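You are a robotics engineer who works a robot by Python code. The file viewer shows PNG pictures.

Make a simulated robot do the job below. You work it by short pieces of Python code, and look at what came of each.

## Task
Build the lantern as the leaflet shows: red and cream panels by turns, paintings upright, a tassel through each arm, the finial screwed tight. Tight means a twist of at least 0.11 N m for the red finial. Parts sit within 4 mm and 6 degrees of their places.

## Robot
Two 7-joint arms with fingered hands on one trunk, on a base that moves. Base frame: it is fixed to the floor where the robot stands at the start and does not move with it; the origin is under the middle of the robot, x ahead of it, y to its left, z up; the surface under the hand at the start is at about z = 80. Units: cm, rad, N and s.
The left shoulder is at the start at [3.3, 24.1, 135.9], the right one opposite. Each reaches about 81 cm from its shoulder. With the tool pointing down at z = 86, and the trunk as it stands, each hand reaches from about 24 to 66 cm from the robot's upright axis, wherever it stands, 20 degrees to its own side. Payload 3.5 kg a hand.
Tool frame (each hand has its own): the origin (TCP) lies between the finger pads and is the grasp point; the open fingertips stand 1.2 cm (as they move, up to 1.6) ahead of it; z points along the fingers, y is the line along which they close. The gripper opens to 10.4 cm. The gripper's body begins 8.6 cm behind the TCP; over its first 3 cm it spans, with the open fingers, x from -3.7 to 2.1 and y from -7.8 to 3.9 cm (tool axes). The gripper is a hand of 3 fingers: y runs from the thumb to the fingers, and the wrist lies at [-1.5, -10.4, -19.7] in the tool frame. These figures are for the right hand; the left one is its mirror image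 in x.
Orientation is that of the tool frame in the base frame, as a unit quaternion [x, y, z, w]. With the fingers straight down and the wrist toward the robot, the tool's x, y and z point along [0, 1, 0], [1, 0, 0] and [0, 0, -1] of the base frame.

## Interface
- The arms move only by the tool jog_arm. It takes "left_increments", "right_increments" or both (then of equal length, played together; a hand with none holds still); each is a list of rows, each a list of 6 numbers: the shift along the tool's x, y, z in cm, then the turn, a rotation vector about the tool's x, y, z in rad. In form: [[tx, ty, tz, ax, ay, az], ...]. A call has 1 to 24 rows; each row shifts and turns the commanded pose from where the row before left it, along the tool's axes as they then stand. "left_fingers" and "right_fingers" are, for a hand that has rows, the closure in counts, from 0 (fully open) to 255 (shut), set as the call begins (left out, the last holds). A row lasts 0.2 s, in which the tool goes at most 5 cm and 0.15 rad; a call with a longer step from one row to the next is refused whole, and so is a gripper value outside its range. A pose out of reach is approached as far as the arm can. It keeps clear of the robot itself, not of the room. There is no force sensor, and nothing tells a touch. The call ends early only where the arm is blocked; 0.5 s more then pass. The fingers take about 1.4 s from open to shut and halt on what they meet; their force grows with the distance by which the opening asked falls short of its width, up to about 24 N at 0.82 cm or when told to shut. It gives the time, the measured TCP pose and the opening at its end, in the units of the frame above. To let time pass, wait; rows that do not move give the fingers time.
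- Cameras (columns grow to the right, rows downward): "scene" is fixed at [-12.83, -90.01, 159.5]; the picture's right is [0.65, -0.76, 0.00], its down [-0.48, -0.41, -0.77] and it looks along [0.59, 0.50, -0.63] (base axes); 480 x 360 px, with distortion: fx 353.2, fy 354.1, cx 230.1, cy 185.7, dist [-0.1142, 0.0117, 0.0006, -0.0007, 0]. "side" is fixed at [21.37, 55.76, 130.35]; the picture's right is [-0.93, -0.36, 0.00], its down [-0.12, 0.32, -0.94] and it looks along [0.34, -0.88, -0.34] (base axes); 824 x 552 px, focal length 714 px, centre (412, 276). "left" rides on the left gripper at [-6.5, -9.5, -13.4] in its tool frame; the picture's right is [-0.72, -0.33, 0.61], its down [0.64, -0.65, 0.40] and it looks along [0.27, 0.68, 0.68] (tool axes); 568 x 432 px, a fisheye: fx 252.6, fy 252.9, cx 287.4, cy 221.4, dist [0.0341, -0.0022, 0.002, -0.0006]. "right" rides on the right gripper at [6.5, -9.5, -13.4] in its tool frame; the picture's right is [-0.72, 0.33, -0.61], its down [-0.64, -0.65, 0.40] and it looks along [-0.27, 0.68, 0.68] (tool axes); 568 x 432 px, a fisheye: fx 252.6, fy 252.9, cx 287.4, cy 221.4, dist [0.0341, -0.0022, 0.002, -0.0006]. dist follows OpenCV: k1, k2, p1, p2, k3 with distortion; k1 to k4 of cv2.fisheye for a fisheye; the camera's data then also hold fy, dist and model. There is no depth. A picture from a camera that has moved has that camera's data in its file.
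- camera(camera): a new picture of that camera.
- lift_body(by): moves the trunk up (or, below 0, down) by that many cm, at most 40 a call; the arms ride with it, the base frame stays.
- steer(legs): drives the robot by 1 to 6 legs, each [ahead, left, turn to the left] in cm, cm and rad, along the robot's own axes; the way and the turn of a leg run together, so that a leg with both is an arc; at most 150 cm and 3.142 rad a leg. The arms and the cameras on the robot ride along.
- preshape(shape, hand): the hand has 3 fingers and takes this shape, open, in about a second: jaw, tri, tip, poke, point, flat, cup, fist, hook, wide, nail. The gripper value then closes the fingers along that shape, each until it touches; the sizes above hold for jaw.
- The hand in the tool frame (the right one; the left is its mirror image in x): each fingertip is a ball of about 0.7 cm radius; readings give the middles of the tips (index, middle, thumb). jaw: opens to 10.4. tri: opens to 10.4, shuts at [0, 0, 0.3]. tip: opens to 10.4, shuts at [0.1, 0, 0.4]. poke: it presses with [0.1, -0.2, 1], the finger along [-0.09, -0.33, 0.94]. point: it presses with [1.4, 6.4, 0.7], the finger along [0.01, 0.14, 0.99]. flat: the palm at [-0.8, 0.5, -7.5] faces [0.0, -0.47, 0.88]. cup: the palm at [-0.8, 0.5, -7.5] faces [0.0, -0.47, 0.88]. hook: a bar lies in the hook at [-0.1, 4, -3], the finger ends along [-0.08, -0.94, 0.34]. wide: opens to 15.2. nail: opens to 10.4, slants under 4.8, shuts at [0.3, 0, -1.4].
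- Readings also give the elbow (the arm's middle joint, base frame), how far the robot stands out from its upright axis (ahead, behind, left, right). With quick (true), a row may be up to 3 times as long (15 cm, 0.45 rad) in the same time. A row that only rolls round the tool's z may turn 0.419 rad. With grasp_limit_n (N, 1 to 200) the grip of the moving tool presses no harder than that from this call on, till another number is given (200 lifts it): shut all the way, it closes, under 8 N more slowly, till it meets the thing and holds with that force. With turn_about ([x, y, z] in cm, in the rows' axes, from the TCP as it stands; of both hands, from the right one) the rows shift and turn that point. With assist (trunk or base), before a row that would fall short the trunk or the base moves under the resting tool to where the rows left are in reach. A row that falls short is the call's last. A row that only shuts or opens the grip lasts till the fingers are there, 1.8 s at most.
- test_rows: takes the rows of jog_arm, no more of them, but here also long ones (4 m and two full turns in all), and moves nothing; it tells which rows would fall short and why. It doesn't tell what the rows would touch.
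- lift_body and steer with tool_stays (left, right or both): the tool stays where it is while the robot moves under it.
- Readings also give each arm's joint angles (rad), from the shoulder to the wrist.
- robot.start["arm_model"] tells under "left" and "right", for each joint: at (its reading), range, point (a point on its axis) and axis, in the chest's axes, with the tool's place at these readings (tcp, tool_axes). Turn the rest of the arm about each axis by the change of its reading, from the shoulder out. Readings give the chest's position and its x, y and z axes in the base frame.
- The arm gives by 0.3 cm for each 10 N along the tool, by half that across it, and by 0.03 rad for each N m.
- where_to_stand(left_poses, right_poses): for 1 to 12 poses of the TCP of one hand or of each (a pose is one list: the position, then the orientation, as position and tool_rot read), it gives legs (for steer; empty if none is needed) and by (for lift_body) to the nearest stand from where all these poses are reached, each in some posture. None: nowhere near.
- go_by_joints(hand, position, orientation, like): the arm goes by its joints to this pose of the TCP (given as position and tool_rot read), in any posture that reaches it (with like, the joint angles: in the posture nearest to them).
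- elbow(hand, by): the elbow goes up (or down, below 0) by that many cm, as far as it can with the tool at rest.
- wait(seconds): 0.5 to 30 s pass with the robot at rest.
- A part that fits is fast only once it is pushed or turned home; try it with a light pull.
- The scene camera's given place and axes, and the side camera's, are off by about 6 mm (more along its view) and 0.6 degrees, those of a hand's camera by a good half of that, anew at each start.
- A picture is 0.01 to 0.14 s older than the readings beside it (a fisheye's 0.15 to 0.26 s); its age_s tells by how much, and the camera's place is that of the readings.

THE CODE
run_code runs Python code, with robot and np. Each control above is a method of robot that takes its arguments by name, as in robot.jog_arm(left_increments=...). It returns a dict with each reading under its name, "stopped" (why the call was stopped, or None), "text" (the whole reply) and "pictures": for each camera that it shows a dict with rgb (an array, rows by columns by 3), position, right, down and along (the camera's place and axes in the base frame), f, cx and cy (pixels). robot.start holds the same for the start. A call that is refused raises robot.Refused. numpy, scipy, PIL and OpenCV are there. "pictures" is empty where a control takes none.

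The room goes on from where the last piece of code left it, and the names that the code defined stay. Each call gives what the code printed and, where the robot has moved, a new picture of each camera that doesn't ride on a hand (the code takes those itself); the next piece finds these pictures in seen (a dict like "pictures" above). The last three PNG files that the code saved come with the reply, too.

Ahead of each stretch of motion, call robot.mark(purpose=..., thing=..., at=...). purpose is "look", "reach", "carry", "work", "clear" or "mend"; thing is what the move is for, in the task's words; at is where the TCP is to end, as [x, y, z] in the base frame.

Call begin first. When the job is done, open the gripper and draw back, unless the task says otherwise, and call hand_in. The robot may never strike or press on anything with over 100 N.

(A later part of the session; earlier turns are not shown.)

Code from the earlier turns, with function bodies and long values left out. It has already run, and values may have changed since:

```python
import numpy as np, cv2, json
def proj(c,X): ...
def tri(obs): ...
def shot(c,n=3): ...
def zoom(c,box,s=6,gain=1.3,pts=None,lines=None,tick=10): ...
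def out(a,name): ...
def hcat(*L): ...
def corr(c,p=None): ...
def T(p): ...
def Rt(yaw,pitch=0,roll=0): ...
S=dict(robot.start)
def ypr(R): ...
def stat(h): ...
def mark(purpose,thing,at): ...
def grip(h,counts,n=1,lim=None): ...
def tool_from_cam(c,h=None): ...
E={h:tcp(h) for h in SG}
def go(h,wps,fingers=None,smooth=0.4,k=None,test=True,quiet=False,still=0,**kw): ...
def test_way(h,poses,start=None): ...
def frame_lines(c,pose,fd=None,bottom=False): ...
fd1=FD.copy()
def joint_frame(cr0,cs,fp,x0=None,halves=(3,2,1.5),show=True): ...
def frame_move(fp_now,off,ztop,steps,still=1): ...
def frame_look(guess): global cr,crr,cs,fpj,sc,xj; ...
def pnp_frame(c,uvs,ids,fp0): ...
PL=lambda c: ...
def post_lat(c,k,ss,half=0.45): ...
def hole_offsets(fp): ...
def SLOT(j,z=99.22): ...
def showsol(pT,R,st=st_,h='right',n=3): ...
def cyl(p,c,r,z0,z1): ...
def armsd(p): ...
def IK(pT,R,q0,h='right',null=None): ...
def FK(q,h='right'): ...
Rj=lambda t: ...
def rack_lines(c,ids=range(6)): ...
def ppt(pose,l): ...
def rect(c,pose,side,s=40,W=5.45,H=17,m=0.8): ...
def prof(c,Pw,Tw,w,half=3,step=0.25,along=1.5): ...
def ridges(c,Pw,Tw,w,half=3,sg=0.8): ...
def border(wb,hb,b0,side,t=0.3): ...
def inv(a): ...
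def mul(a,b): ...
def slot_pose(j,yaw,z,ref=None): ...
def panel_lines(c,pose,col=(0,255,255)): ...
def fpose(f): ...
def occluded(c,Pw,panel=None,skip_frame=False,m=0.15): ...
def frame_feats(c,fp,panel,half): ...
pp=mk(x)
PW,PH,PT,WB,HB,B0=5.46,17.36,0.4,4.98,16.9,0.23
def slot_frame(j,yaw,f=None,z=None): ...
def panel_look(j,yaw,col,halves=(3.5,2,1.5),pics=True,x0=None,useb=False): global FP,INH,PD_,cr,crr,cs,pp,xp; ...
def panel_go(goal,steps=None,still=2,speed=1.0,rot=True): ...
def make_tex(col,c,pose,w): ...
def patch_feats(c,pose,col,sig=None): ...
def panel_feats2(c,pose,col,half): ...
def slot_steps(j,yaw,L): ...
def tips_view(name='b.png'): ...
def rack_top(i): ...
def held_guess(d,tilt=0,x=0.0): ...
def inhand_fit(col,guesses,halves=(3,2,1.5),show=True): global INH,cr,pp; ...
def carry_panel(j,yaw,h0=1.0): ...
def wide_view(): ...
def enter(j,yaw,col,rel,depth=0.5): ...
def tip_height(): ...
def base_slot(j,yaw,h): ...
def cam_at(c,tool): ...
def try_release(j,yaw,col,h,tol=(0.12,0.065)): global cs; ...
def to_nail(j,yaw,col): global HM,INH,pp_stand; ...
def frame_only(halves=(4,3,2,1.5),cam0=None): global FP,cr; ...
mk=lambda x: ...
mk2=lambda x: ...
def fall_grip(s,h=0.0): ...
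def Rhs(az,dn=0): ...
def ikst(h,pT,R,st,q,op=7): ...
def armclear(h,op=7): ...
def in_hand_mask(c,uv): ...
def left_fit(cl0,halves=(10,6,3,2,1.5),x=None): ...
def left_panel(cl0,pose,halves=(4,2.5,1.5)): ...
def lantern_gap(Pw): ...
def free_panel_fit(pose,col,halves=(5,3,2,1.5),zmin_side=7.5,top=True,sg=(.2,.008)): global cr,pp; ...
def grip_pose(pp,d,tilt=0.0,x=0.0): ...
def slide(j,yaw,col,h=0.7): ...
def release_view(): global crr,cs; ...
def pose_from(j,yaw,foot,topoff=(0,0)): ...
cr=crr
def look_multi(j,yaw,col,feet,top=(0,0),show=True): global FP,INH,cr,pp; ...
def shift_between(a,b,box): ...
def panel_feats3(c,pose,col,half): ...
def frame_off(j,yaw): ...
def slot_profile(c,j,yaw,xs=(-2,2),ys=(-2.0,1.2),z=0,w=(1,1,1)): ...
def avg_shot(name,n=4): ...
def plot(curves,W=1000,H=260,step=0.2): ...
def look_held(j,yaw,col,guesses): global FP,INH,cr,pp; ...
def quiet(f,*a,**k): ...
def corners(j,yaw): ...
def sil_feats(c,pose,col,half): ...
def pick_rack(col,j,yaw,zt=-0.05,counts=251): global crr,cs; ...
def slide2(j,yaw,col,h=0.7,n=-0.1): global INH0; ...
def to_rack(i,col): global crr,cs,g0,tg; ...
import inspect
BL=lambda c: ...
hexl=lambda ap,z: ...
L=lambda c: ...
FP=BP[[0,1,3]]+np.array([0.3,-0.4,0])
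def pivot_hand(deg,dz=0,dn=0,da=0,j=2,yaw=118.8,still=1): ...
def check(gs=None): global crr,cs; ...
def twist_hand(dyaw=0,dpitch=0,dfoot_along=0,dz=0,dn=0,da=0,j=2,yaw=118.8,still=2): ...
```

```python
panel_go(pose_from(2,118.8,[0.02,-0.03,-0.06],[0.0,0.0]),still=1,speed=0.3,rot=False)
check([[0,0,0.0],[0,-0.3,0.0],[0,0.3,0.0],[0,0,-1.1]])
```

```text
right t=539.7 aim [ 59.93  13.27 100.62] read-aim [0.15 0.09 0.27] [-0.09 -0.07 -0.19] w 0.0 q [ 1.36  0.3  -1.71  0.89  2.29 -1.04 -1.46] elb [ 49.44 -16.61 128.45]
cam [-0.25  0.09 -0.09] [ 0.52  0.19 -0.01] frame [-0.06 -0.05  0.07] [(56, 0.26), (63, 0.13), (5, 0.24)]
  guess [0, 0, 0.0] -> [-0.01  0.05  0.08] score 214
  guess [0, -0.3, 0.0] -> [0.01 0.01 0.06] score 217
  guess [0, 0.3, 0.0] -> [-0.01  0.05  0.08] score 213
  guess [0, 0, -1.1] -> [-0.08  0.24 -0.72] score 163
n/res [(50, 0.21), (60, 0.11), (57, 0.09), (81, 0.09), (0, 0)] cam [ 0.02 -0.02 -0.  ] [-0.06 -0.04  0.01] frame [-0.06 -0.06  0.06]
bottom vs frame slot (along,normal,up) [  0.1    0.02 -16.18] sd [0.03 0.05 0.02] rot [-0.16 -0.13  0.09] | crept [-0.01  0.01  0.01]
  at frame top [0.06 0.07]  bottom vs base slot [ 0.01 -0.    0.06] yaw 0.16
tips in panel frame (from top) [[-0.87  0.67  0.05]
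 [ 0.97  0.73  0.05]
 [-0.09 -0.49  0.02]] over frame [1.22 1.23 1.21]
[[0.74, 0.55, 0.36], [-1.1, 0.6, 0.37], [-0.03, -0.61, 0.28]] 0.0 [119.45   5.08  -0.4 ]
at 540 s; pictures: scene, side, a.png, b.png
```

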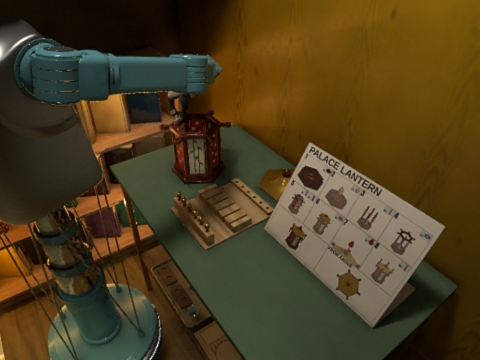

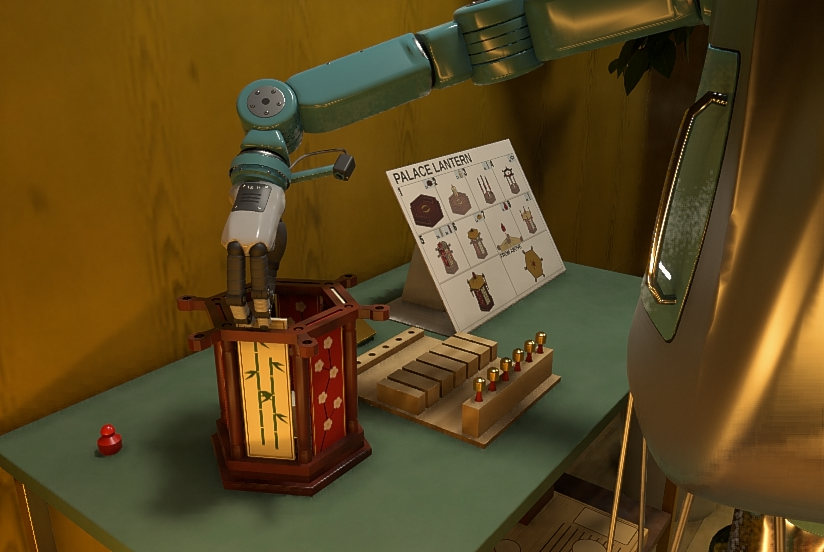

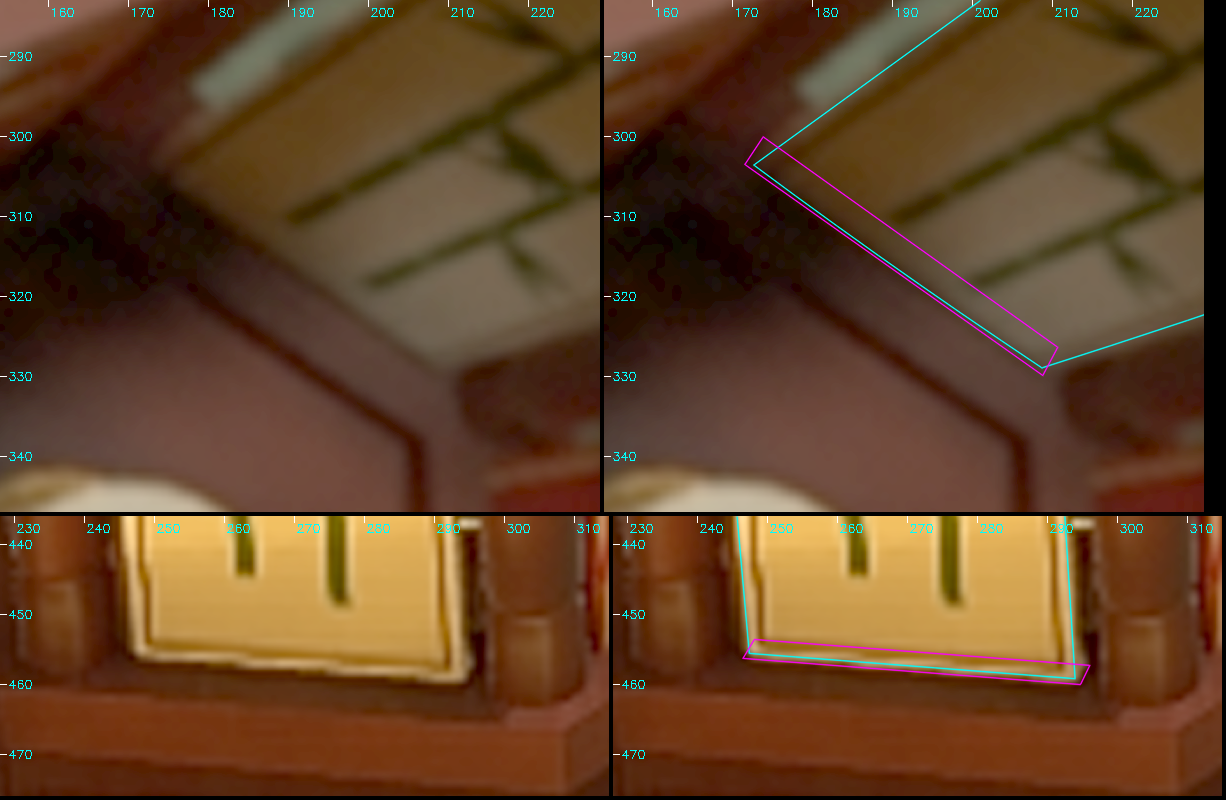

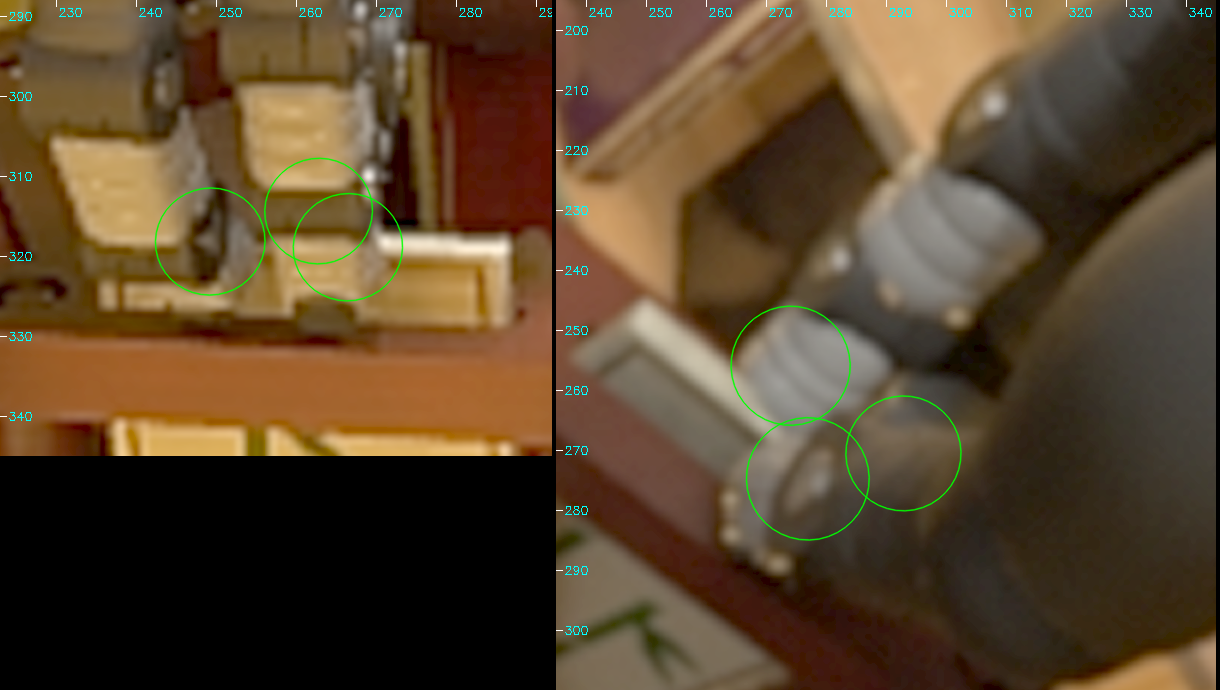

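```python
mark('clear','cream panel',[60.0,13.2,100.8])
grip('right',240,n=2)
crr=corr(shot('right')); cs=corr(shot('side')); out(hcat(zoom(crr,(150,200,330,350),4,1.9),zoom(cs,(200,280,390,480),4,1.6)),'c.png')
```

```text
right t=541.0 width 0.96 [[0.67, 0.9, 0.27], [-1.04, 0.89, 0.39], [-0.02, -0.92, 0.19]]
at 541 s; pictures: scene, side, c.png
```

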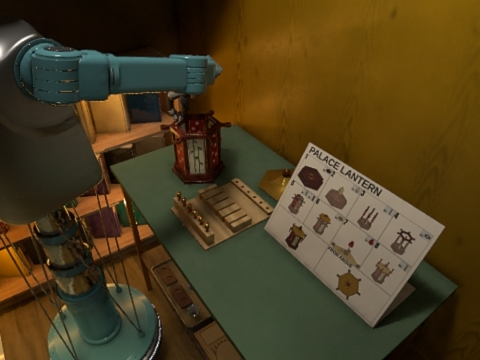

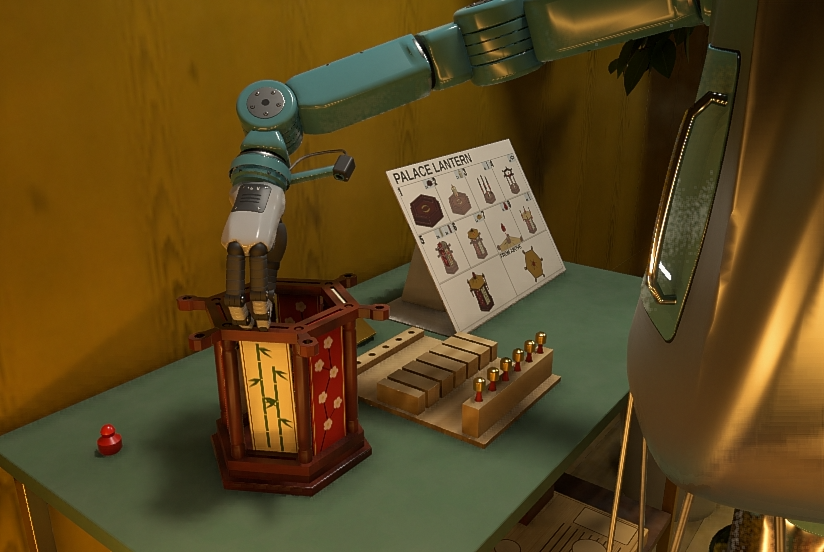

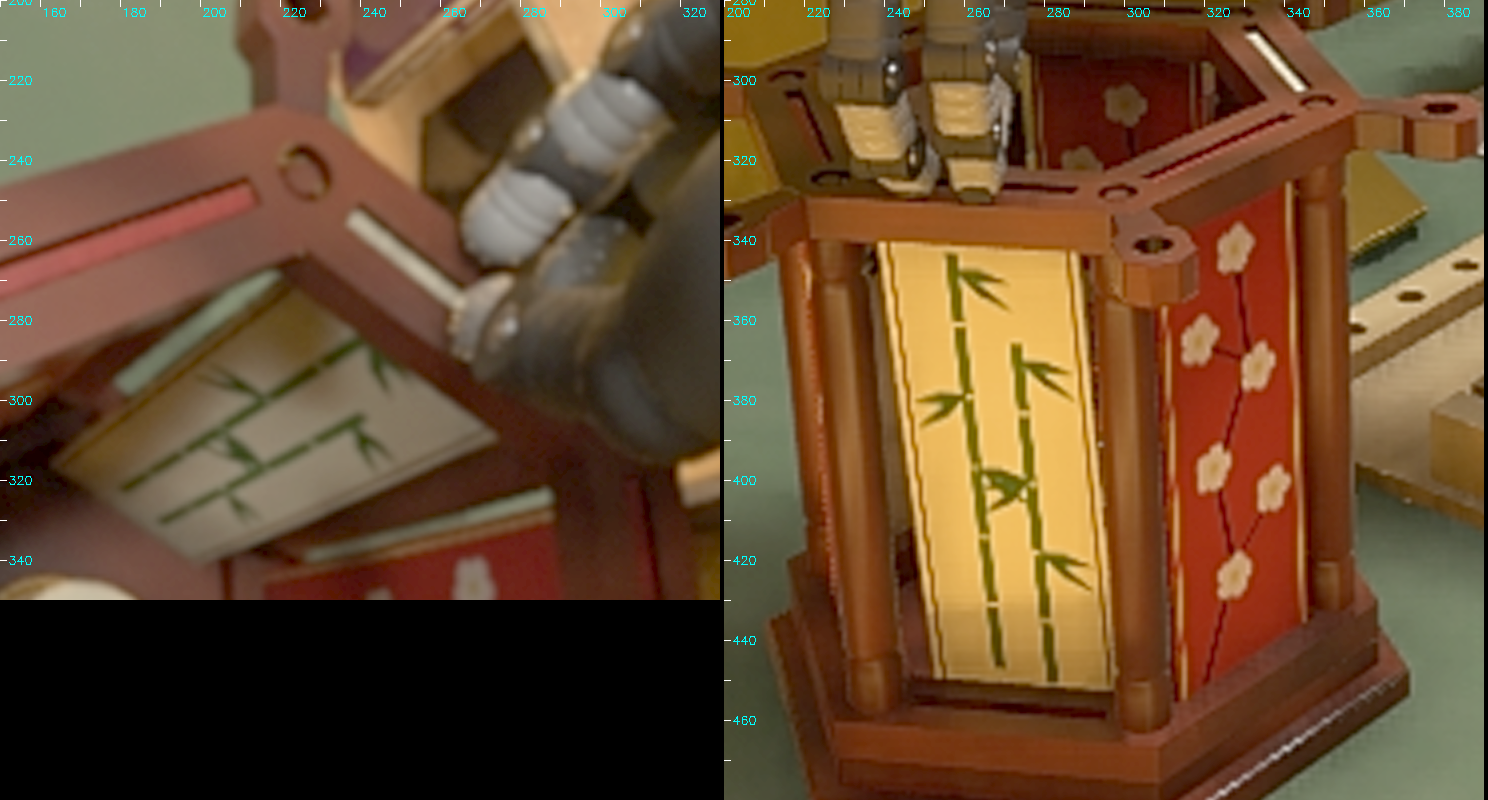

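```python
frame_only(halves=(3,2,1.5,1.5)); E['right']=tool_from_cam(cr); stat('right')
look_multi(2,118.8,'cream',[[0,-1.8,-1.2],[0,-1.5,-1.2],[0,-2.1,-1.2]],frame_off(2,118.8))
cl=corr(shot('left')); csc=corr(shot('scene',6))
out(hcat(zoom(cs,(215,200,300,340),6,1.8),zoom(cr,(240,140,440,340),4,1.9)),'c.png')
out(hcat(zoom(cl,(0,0,568,432),1,1.5),zoom(csc,(160,80,200,135),12,1.8)),'d.png')
```

```text
cam [-0.24 -0.03  0.07] [ 0.35  0.28 -0.11] frame [ 0.01 -0.13  0.24] [(55, 0.22), (71, 0.13), (1, 0.1)]
right t=541.0 T [ 60.07  13.4  100.85] ypr [119.17   5.18  -0.19] w 0.96 q [ 1.36  0.3  -1.7   0.88  2.29 -1.05 -1.46] elb [ 49.26 -16.47 128.15]
  guess [0, -1.8, -1.2] -> [-0.12 -1.56 -1.18] score 221
  guess [0, -1.5, -1.2] -> [-0.12 -1.56 -1.18] score 222
  guess [0, -2.1, -1.2] -> [ 0.01 -1.89 -1.39] score 183
n/res [(52, 0.25), (63, 0.12), (73, 0.07), (74, 0.11), (0, 0)] cam [ 0.01 -0.   -0.  ] [-0.01 -0.02 -0.01] frame [ 0.01 -0.14  0.21]
bottom vs frame slot (along,normal,up) [ -0.04  -1.44 -17.42] sd [0.03 0.05 0.02] rot [-5.05  0.05  0.09] | crept [-0.    0.    0.01]
  at frame top [-0.03  0.1 ]  bottom vs base slot [-0.12 -1.56 -1.18] yaw 0.30
at 541 s; pictures: a.png, c.png, d.png
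```

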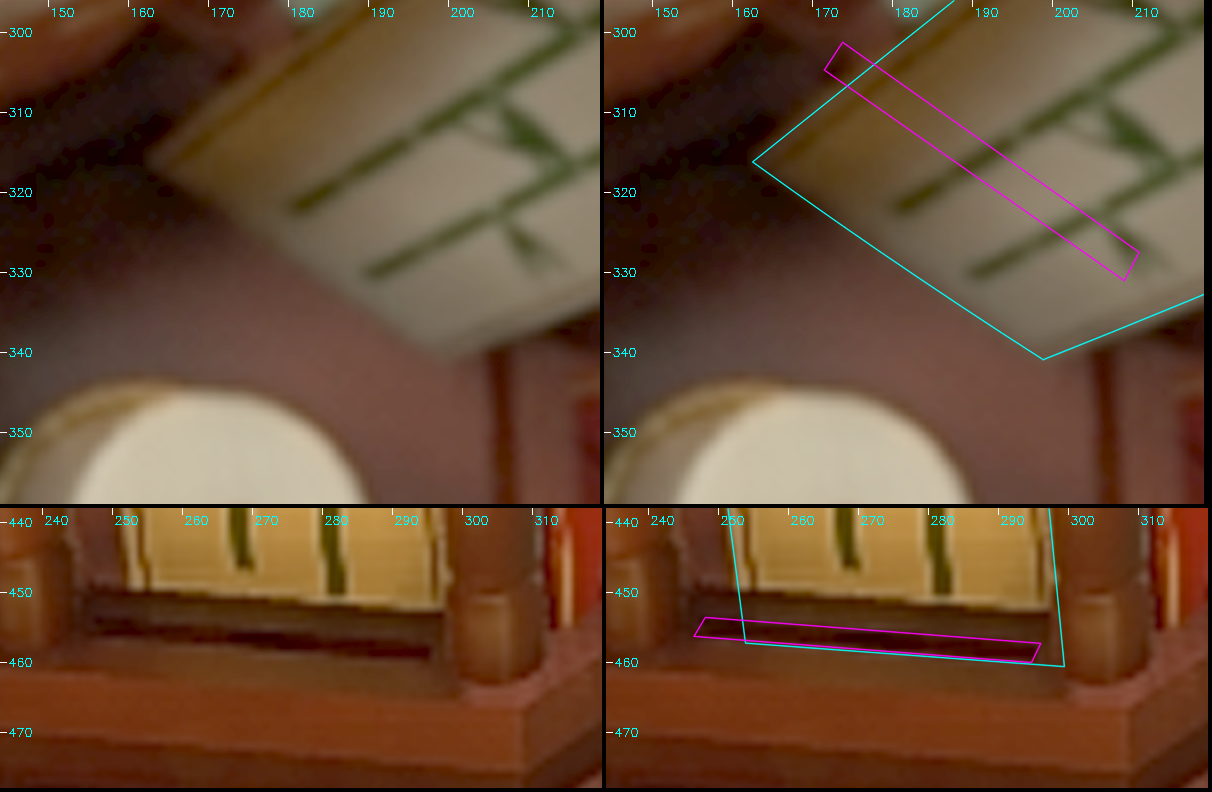

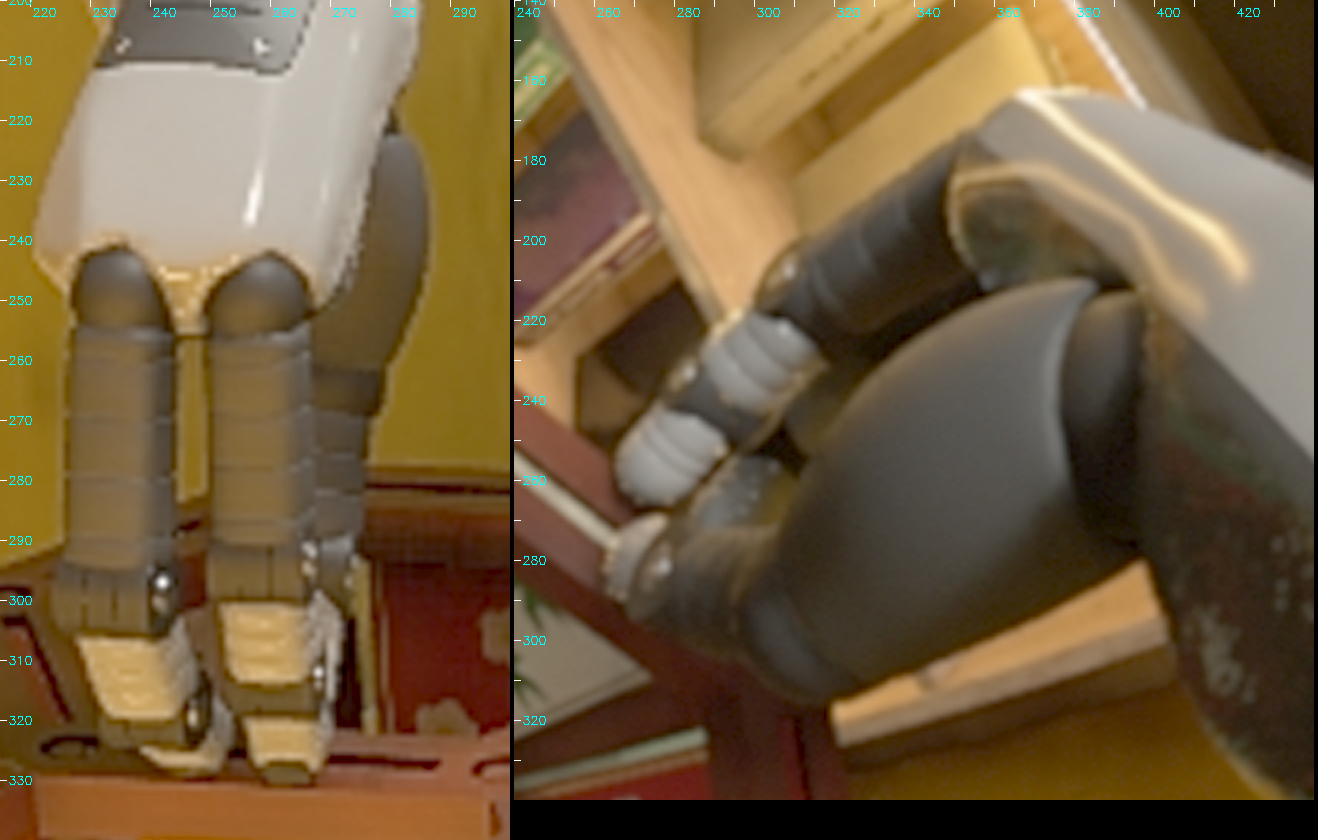

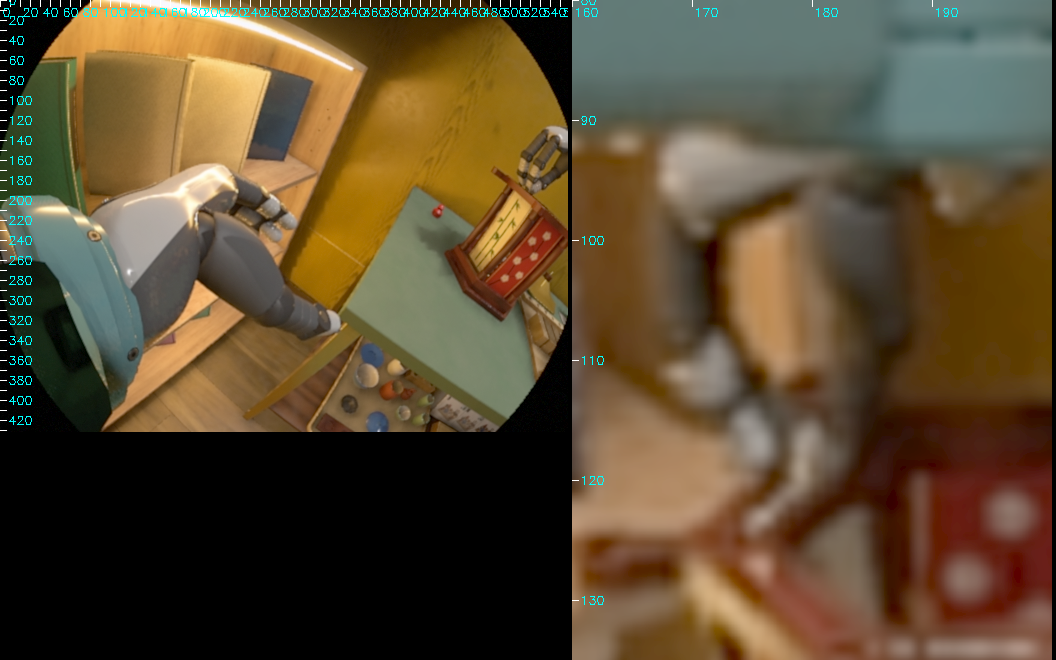

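```python
tv=tool_from_cam(cr)
for nm,a,b in [('idx PIP',(266.3,293.5),(308.5,208.5)),('idx DIP',(268,311.5),(283,235.5)),('thumb IP',(274,294),(276,281)),('idx MCP',(262,250),(352,190))]:
    P_,e_=tri([(cs,np.array(a)),(cr,np.array(b))]); print(nm,ppt(inv(tv),P_),e_)
cl=corr(shot('left',6))
out(hcat(zoom(cl,(495,115,568,215),9,1.8),zoom(cl,(190,150,350,350),4,1.8)),'d.png')
def grid_tool(c,tv,x=0.0):
    L=[]
    for y in range(-5,6): L.append((proj(c,ppt(tv,np.array([[x,y,z] for z in np.linspace(-9,2,23)]))),(255,0,255) if y==0 else (0,255,255)))
    for z in range(-9,3): L.append((proj(c,ppt(tv,np.array([[x,y,z] for y in np.linspace(-5,5,23)]))),(255,0,255) if z==0 else (0,255,255)))
    return L
def rect(c,tv,x,s=50):
    yy,zz=np.meshgrid(np.arange(-6,6,1/s),np.arange(-10,2.5,1/s)); P_=ppt(tv,np.c_[np.full(yy.size,x),yy.ravel(),zz.ravel()]); uv=proj(c,P_).astype(np.float32)
    im=cv2.remap(c['rgb'],uv[:,0].reshape(yy.shape),uv[:,1].reshape(yy.shape),cv2.INTER_CUBIC); im=(255*(im/255.)**(1/1.8)).astype(np.uint8).copy()
    for y in range(-6,6): cv2.line(im,((y+6)*s,0),((y+6)*s,im.shape[0]),(255,0,255) if y==0 else (0,160,160),1); cv2.putText(im,str(y),((y+6)*s+2,12),0,0.4,(0,255,255),1)
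    for z in range(-10,3): cv2.line(im,(0,(z+10)*s),(im.shape[1],(z+10)*s),(255,0,255) if z==0 else (0,160,160),1); cv2.putText(im,str(z),(2,(z+10)*s-2),0,0.4,(0,255,255),1)
    return im
out(hcat(rect(csc,tv,0.5),rect(cl,tv,0.5),rect(cr,tv,0.5)),'c.png')
for c in (csc,cl,cr,cs): d=ppt(inv(tv),c['position'])[0]; print(c['name'],d/np.linalg.norm(d),np.linalg.norm(d))
```

```text
idx PIP [[ 1.49  2.67 -3.13]] [array([-0.4, -0.2]), array([-0.7, -0.2])]
idx DIP [[ 1.27  1.51 -0.84]] [array([0.2, 0.1]), array([0.3, 0.1])]
thumb IP [[ 0.74 -2.26 -1.62]] [array([0., 0.]), array([0.1, 0. ])]
idx MCP [[ 1.14  1.74 -7.17]] [array([2. , 1.9]), array([4.9, 0.5])]
scene [ 0.72 -0.47 -0.51] 128.39703372593704
left [0.61 0.79 0.08] 48.26878067595628
right [ 0.36 -0.55 -0.75] 17.534116901995752
side [ 0.31  0.9  -0.3 ] 76.88833559933191
at 541 s; pictures: d.png, c.png
```

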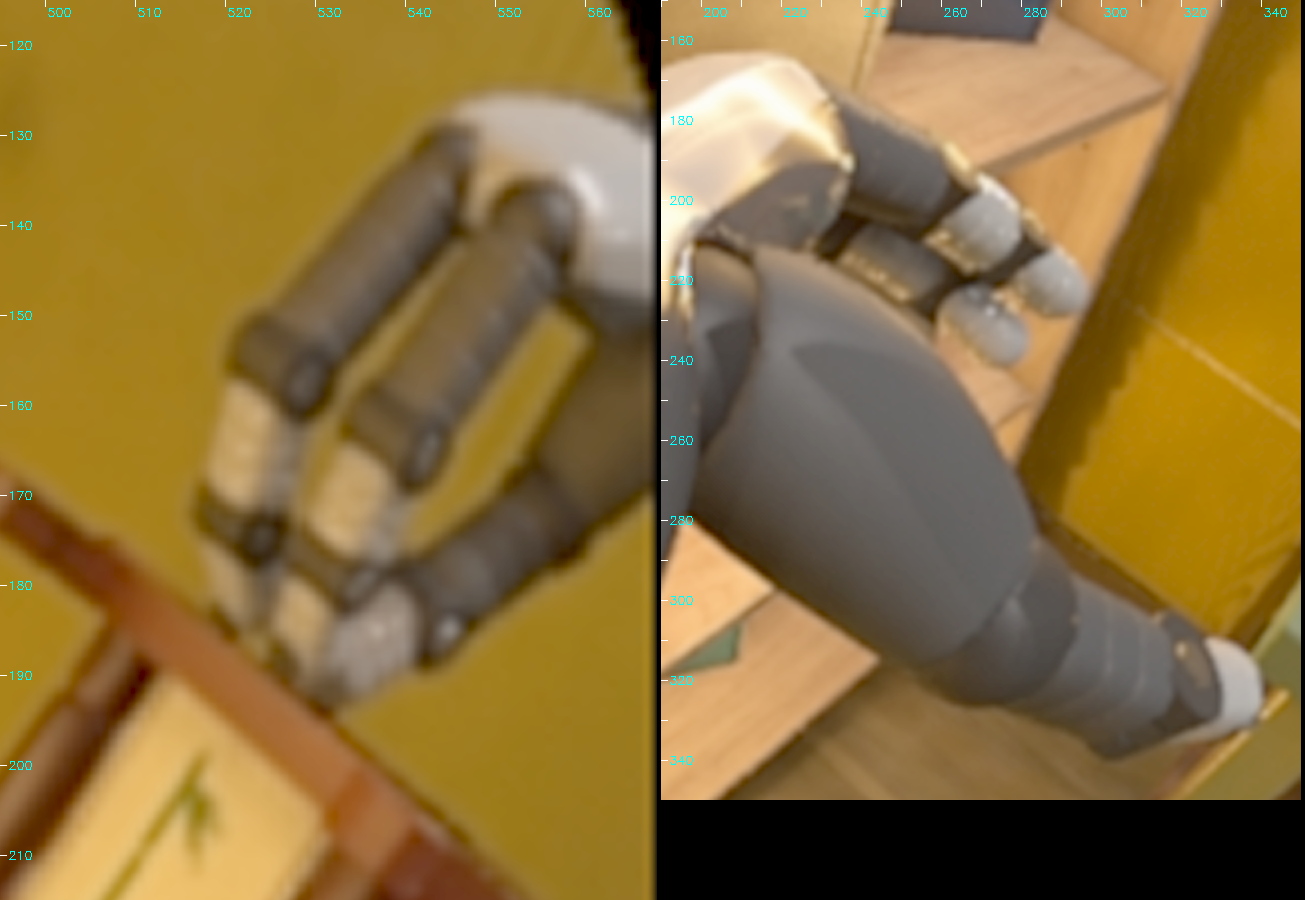

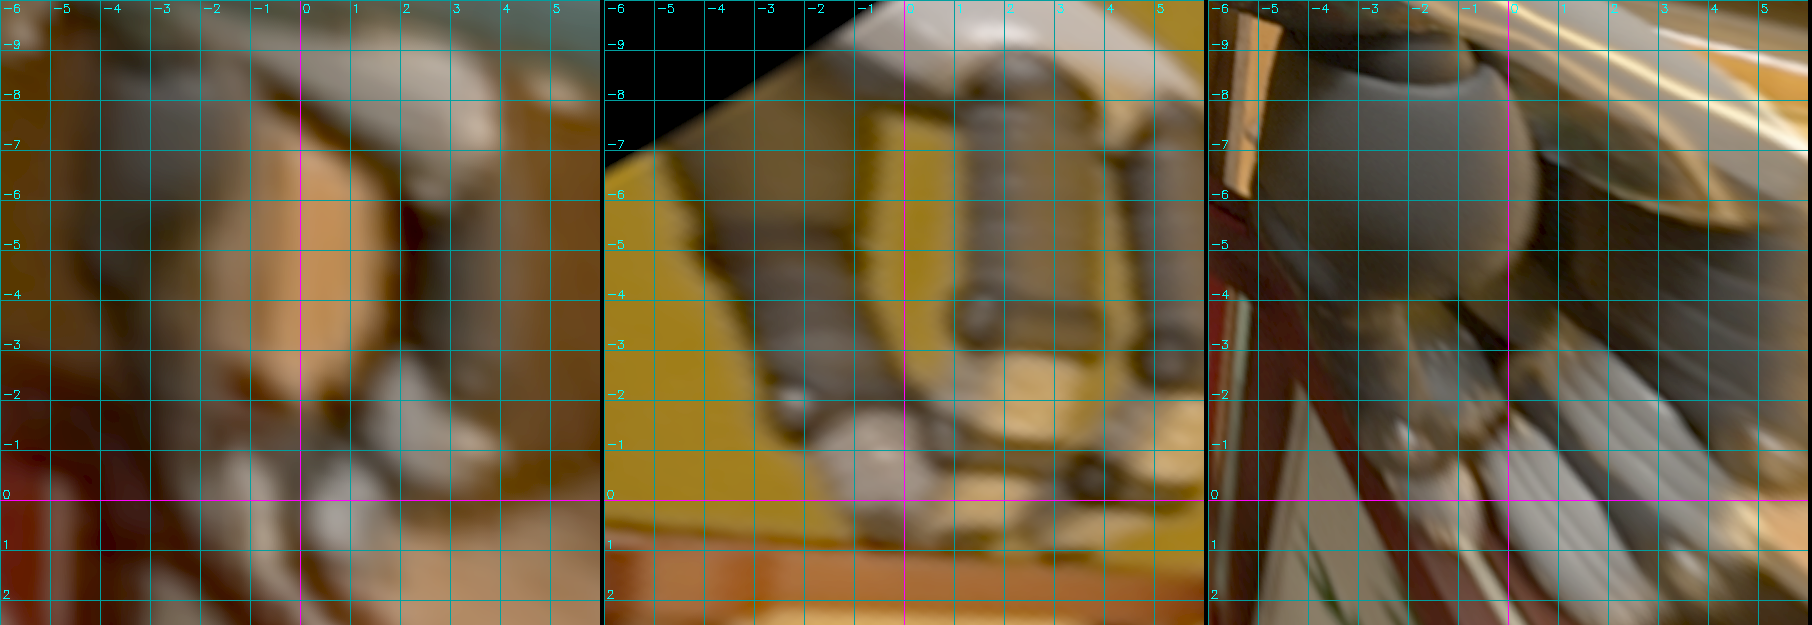

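```python
bs=base_slot(2,118.8,0)
def at_slot(a,n,z): p=T(ppt(bs,np.array([a,n,0.]))[0]); p[2]=z; return p
e=E['right']; print(T(e[0]),ypr(e[1]))
Rg=Rt(118.8,0.5,0.0)
W1=[(T(e[0])+[0,0,0.9],e[1],0.5)]
W2=[(at_slot(-0.2,-0.12,101.6),Rg,0.5,0.04),(at_slot(-0.2,-0.12,97.2),Rg,1.2),(at_slot(-0.2,-0.4,93.7),Rg,0.9)]
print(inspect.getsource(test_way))
test_way('right',W1+W2+[(at_slot(-0.2,-0.3,95.2),Rg,0.9),(at_slot(-0.2,0,95.2),Rt(118.8,5.5,0),0.9)])
print(PW,PT,PH)
```

```text
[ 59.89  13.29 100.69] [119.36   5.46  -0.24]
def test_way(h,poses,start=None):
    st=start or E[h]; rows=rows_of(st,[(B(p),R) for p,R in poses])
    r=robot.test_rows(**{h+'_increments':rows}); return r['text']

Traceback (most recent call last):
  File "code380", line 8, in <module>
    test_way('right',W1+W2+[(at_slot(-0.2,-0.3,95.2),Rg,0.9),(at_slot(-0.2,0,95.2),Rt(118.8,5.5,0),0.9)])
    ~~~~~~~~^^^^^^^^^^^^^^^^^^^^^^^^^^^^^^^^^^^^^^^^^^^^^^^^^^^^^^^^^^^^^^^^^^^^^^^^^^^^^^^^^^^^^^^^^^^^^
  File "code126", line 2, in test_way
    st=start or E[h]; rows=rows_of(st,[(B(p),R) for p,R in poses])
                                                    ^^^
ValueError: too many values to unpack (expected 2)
at 541 s; pictures: none, as the robot has not moved
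```

```python
print(test_way('right',[w[:2] for w in W1+W2+[(at_slot(-0.2,-0.3,95.2),Rg,0.9),(at_slot(-0.2,0,95.2),Rt(118.8,5.5,0),0.9)]]))
print(PW,PT,PH)
```

```text
every row is in reach
right fingertips at the last pose, as now bent (base frame): [[60.6, -2.0, 95.0], [62.3, -1.6, 94.9], [61.7, -3.7, 94.9]]
5.46 0.4 17.36
at 541 s; pictures: scene, side
```

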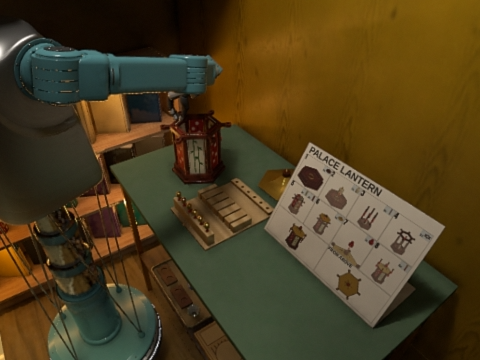

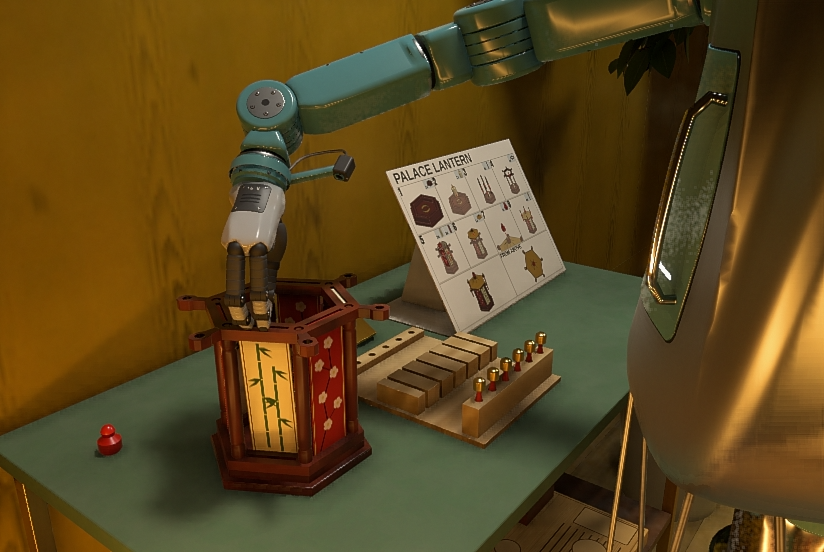

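```python
mark('mend','cream panel',at_slot(-0.2,-0.4,93.7))
go('right',W1,smooth=0.1,k=0)
go('right',[(at_slot(-0.2,-0.08,101.6),Rg,0.3,0.03),(at_slot(-0.2,-0.08,97.2),Rg,1.3),(at_slot(-0.2,-0.35,93.8),Rg,1.0)],fingers=158,smooth=0.2,still=1,k=0)
crr=corr(shot('right')); cs=corr(shot('side')); out(hcat(zoom(crr,(60,120,420,420),2,1.9),zoom(cs,(180,220,390,480),3,1.6)),'c.png')
```

```text
right t=541.9 aim [ 59.89  13.29 101.59] read-aim [0.13 0.15 0.05] [-0.42 -0.04 -0.06] w 0.9 q [ 1.39  0.31 -1.75  0.9   2.33 -1.04 -1.46] elb [ 49.66 -16.61 129.11]
right t=544.4 aim [60.12 12.82 93.8 ] read-aim [ 0.2  -0.04  0.11] [-0.48 -0.13 -0.12] w 4.01 q [ 1.25  0.17 -1.73  0.64  2.25 -1.04 -1.56] elb [ 47.62 -13.12 124.7 ]
at 544 s; pictures: scene, side, c.png
```

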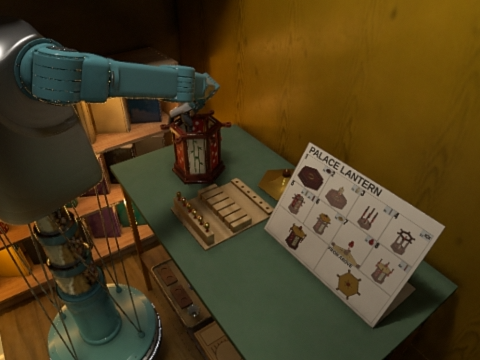

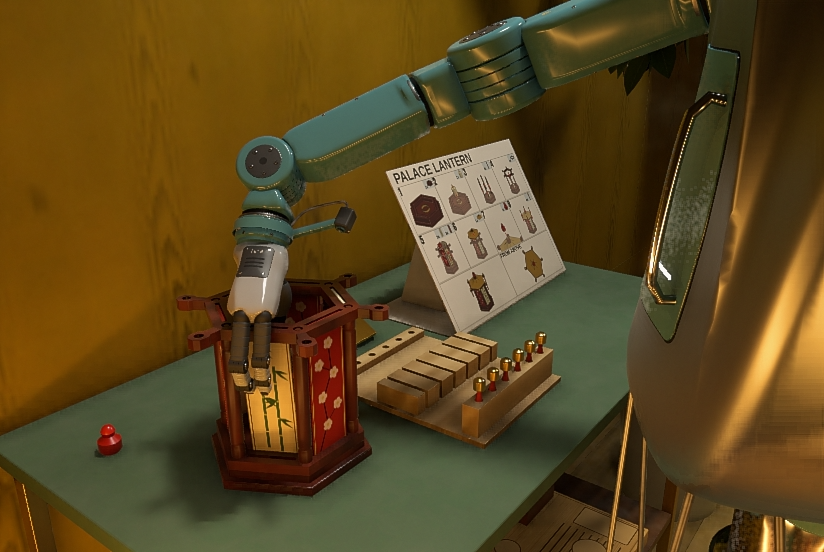

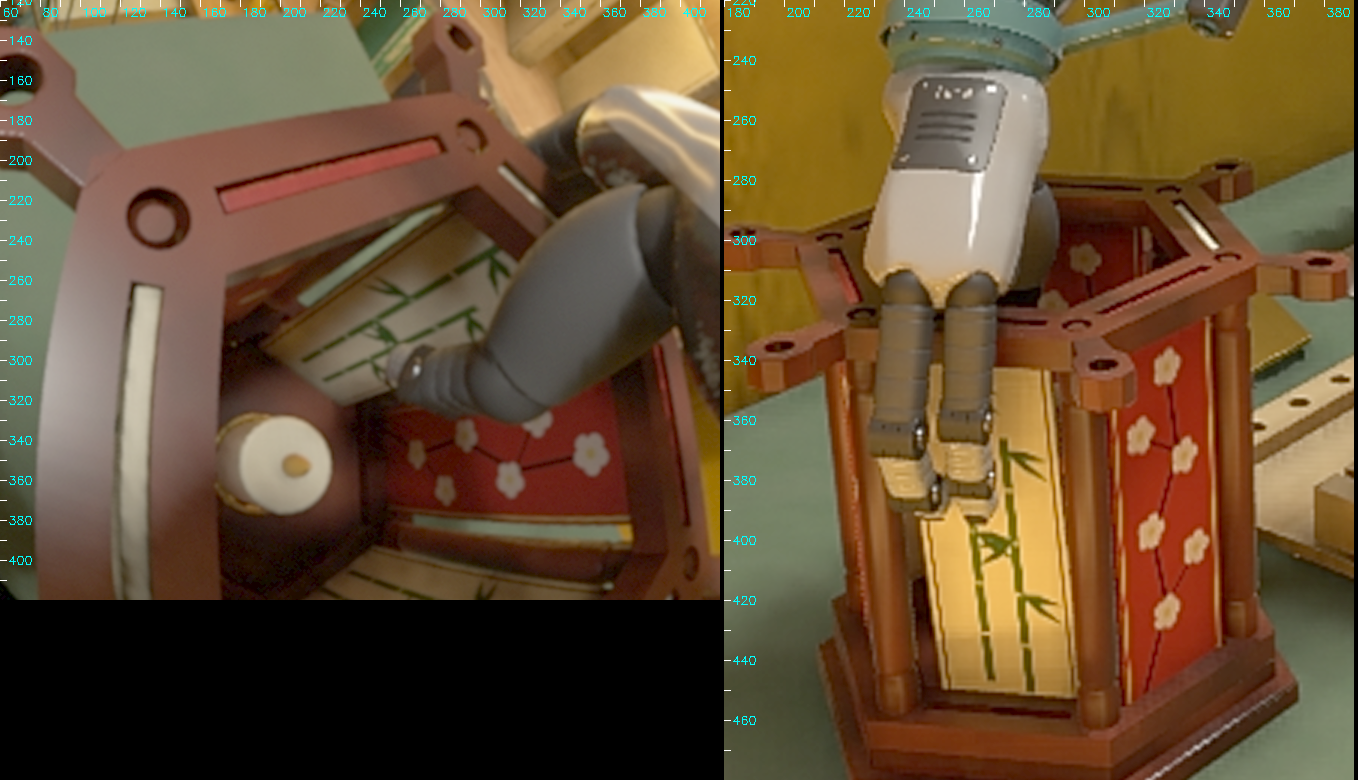

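```python
pp0=pp
def rep():
    tv=tool_from_cam(cr); tips=ppt(tv,S['right_fingertips'])
    print('tcp in slot',ppt(inv(bs),tv[0]),ypr(tv[1]),'tips in panel',ppt(inv(pp),tips)-[0,0,PH],'bar centre (top) in tool',ppt(inv(tv),slot_frame(2,118.8)[0]))
def check2(gs):
    global crr,cs
    crr=corr(shot('right')); cs=corr(shot('side'))
    frame_only(halves=(5,4,3,2,1.5,1.5)); E['right']=tool_from_cam(cr)
    look_multi(2,118.8,'cream',gs,frame_off(2,118.8)); rep(); print(S['right_fingertips'],S['right_gripper_width'])
    out(hcat(zoom(cr,(120,150,400,400),3,1.9,lines=frame_lines(cr,fpose(FP),fd1,False)),zoom(cs,(180,270,390,480),3.5 and 3,1.6,lines=frame_lines(cs,fpose(FP),fd1,False))),'c.png')
check2([[-0.12,-1.56,-1.18]])
```

```text
cam [ 0.09 -0.08 -0.07] [-0.08 -0.02  0.1 ] frame [ 0.02 -0.05  0.11] [(15, 0.19), (67, 0.12), (3, 0.17)]
  guess [-0.12, -1.56, -1.18] -> [-0.18 -1.43 -1.06] score 152
n/res [(15, 0.21), (65, 0.13), (32, 0.16), (64, 0.06), (0, 0)] cam [ 0.08  0.04 -0.09] [ 0.15 -0.12  0.14] frame [ 0.02 -0.05  0.08]
bottom vs frame slot (along,normal,up) [ -0.17  -1.36 -17.29] sd [0.03 0.06 0.04] rot [-5.46 -0.01 -0.58] | crept [-0.03  0.03  0.07]
  at frame top [-0.16  0.29]  bottom vs base slot [-0.19 -1.42 -1.06] yaw -0.50
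tcp in slot [[-0.16 -0.35 10.94]] [118.57   0.65   1.33] tips in panel [[-0.67  2.52 -5.37]
 [ 1.13  2.56 -5.4 ]
 [-0.06 -2.66 -5.9 ]] bar centre (top) in tool [[-0.02  0.36 -5.3 ]]
[[0.67, 2.58, 0.34], [-1.13, 2.61, 0.34], [0.09, -2.63, 0.31]] 4.01
at 544 s; pictures: a.png, c.png
```

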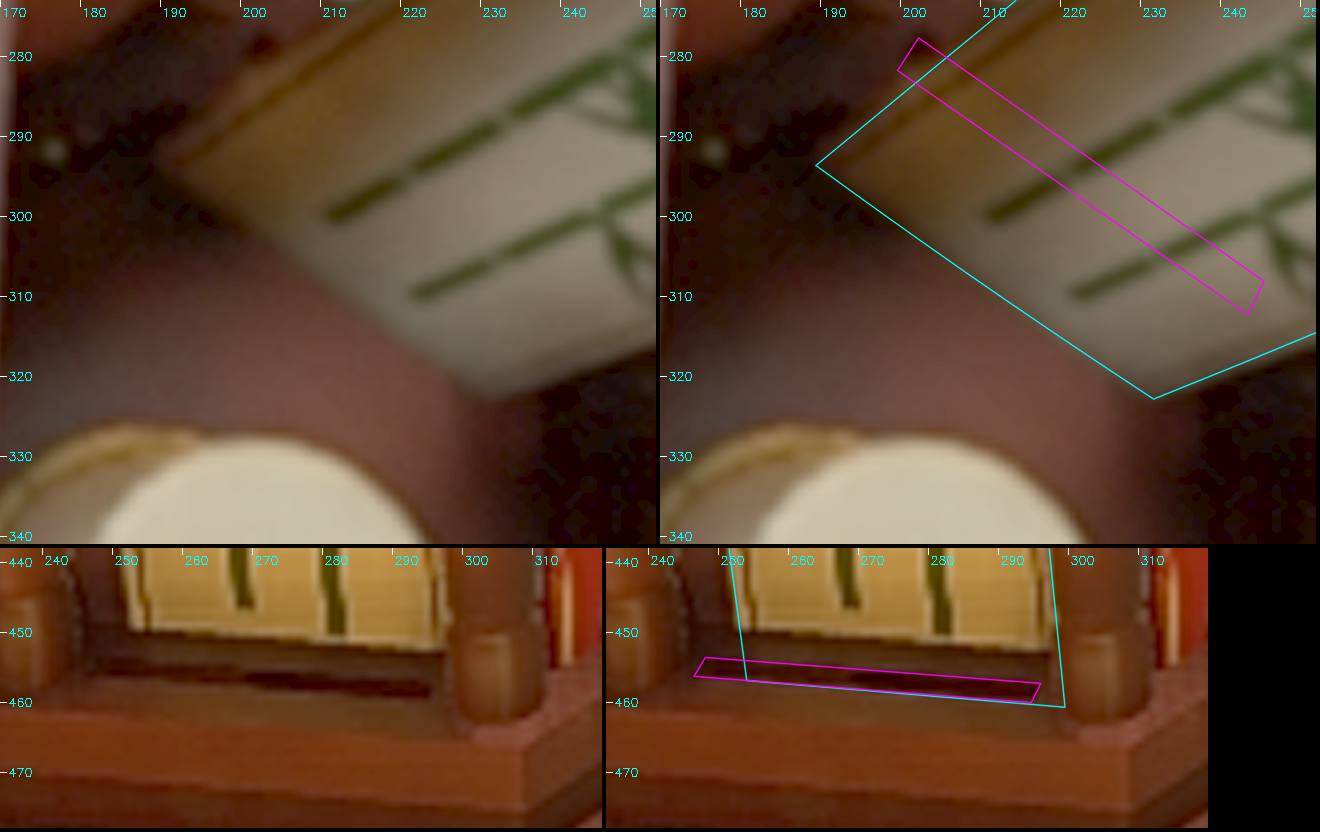

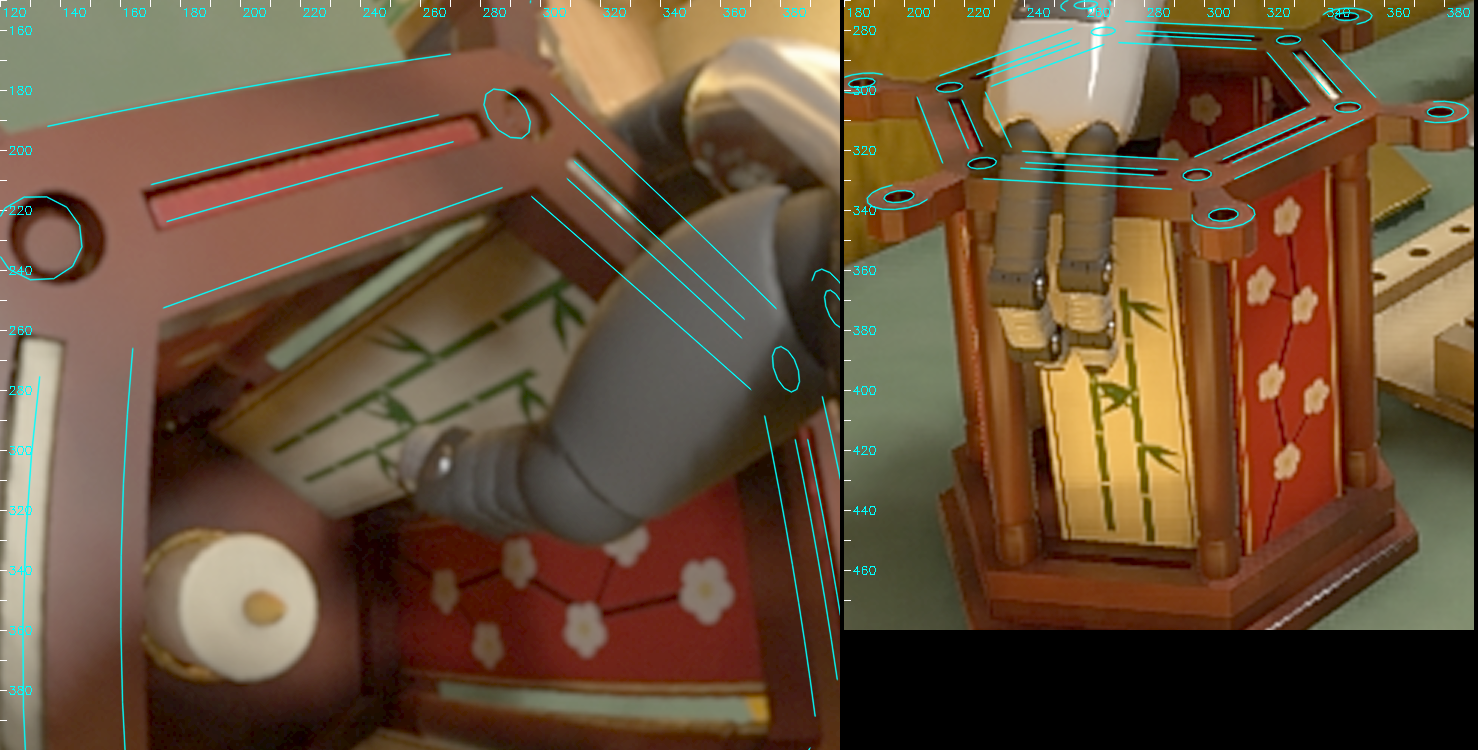

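```python
import io,contextlib,re
def frame_best(shifts=None):
    global cr,FP
    F0_=FP.copy(); best=None
    for sx in (-0.3,0,0.3):
        for sy in (-0.3,0,0.3):
            FP=F0_.copy(); buf=io.StringIO()
            with contextlib.redirect_stdout(buf): frame_only(halves=(4,3,2,1.5,1.5),cam0=corr(crr,np.array([sx,sy,0,0,0,0.])))
            t=buf.getvalue(); nr=eval(t[t.rindex('[('):]); sc=nr[0][0]/(1+(nr[0][1]/0.4)**2)
            if best is None or sc>best[0]: best=(sc,cr,FP.copy(),t,sx,sy)
    _,cr,FP,t,sx,sy=best; print(sx,sy,t)
def check2(gs,new=True):
    global crr,cs
    if new: crr=corr(shot('right')); cs=corr(shot('side'))
    frame_best(); E['right']=tool_from_cam(cr)
    look_multi(2,118.8,'cream',gs,frame_off(2,118.8)); rep(); print(S['right_fingertips'],S['right_gripper_width'])
    out(hcat(zoom(cr,(120,150,400,400),3,1.9,lines=frame_lines(cr,fpose(FP),fd1,False)),zoom(cs,(180,270,390,480),3,1.6,lines=frame_lines(cs,fpose(FP),fd1,False))),'c.png')
check2([[-0.12,-1.56,-1.18]],new=False)
```

```text
-0.3 0 cam [0.   0.04 0.01] [ 0.23  0.22 -0.29] frame [ 0.02 -0.05  0.08] [(37, 0.26), (67, 0.13), (0, 0)]

  guess [-0.12, -1.56, -1.18] -> [-0.15 -1.53 -1.16] score 169
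n/res [(38, 0.28), (65, 0.14), (40, 0.08), (63, 0.08), (1, 0.22)] cam [-0.   -0.02 -0.01] [-0.08  0.   -0.05] frame [ 0.02 -0.06  0.07]
bottom vs frame slot (along,normal,up) [ -0.12  -1.49 -17.4 ] sd [0.03 0.04 0.03] rot [-5.25  0.15  0.23] | crept [0.   0.   0.02]
  at frame top [-0.07  0.11]  bottom vs base slot [-0.14 -1.55 -1.17] yaw 0.29
tcp in slot [[-0.27 -0.4  10.76]] [118.72   0.35   0.14] tips in panel [[-0.82  2.66 -5.46]
 [ 0.99  2.68 -5.46]
 [-0.27 -2.53 -5.94]] bar centre (top) in tool [[-0.24  0.37 -5.47]]
[[0.67, 2.58, 0.34], [-1.13, 2.61, 0.34], [0.09, -2.63, 0.31]] 4.01
at 544 s; pictures: a.png, c.png
```

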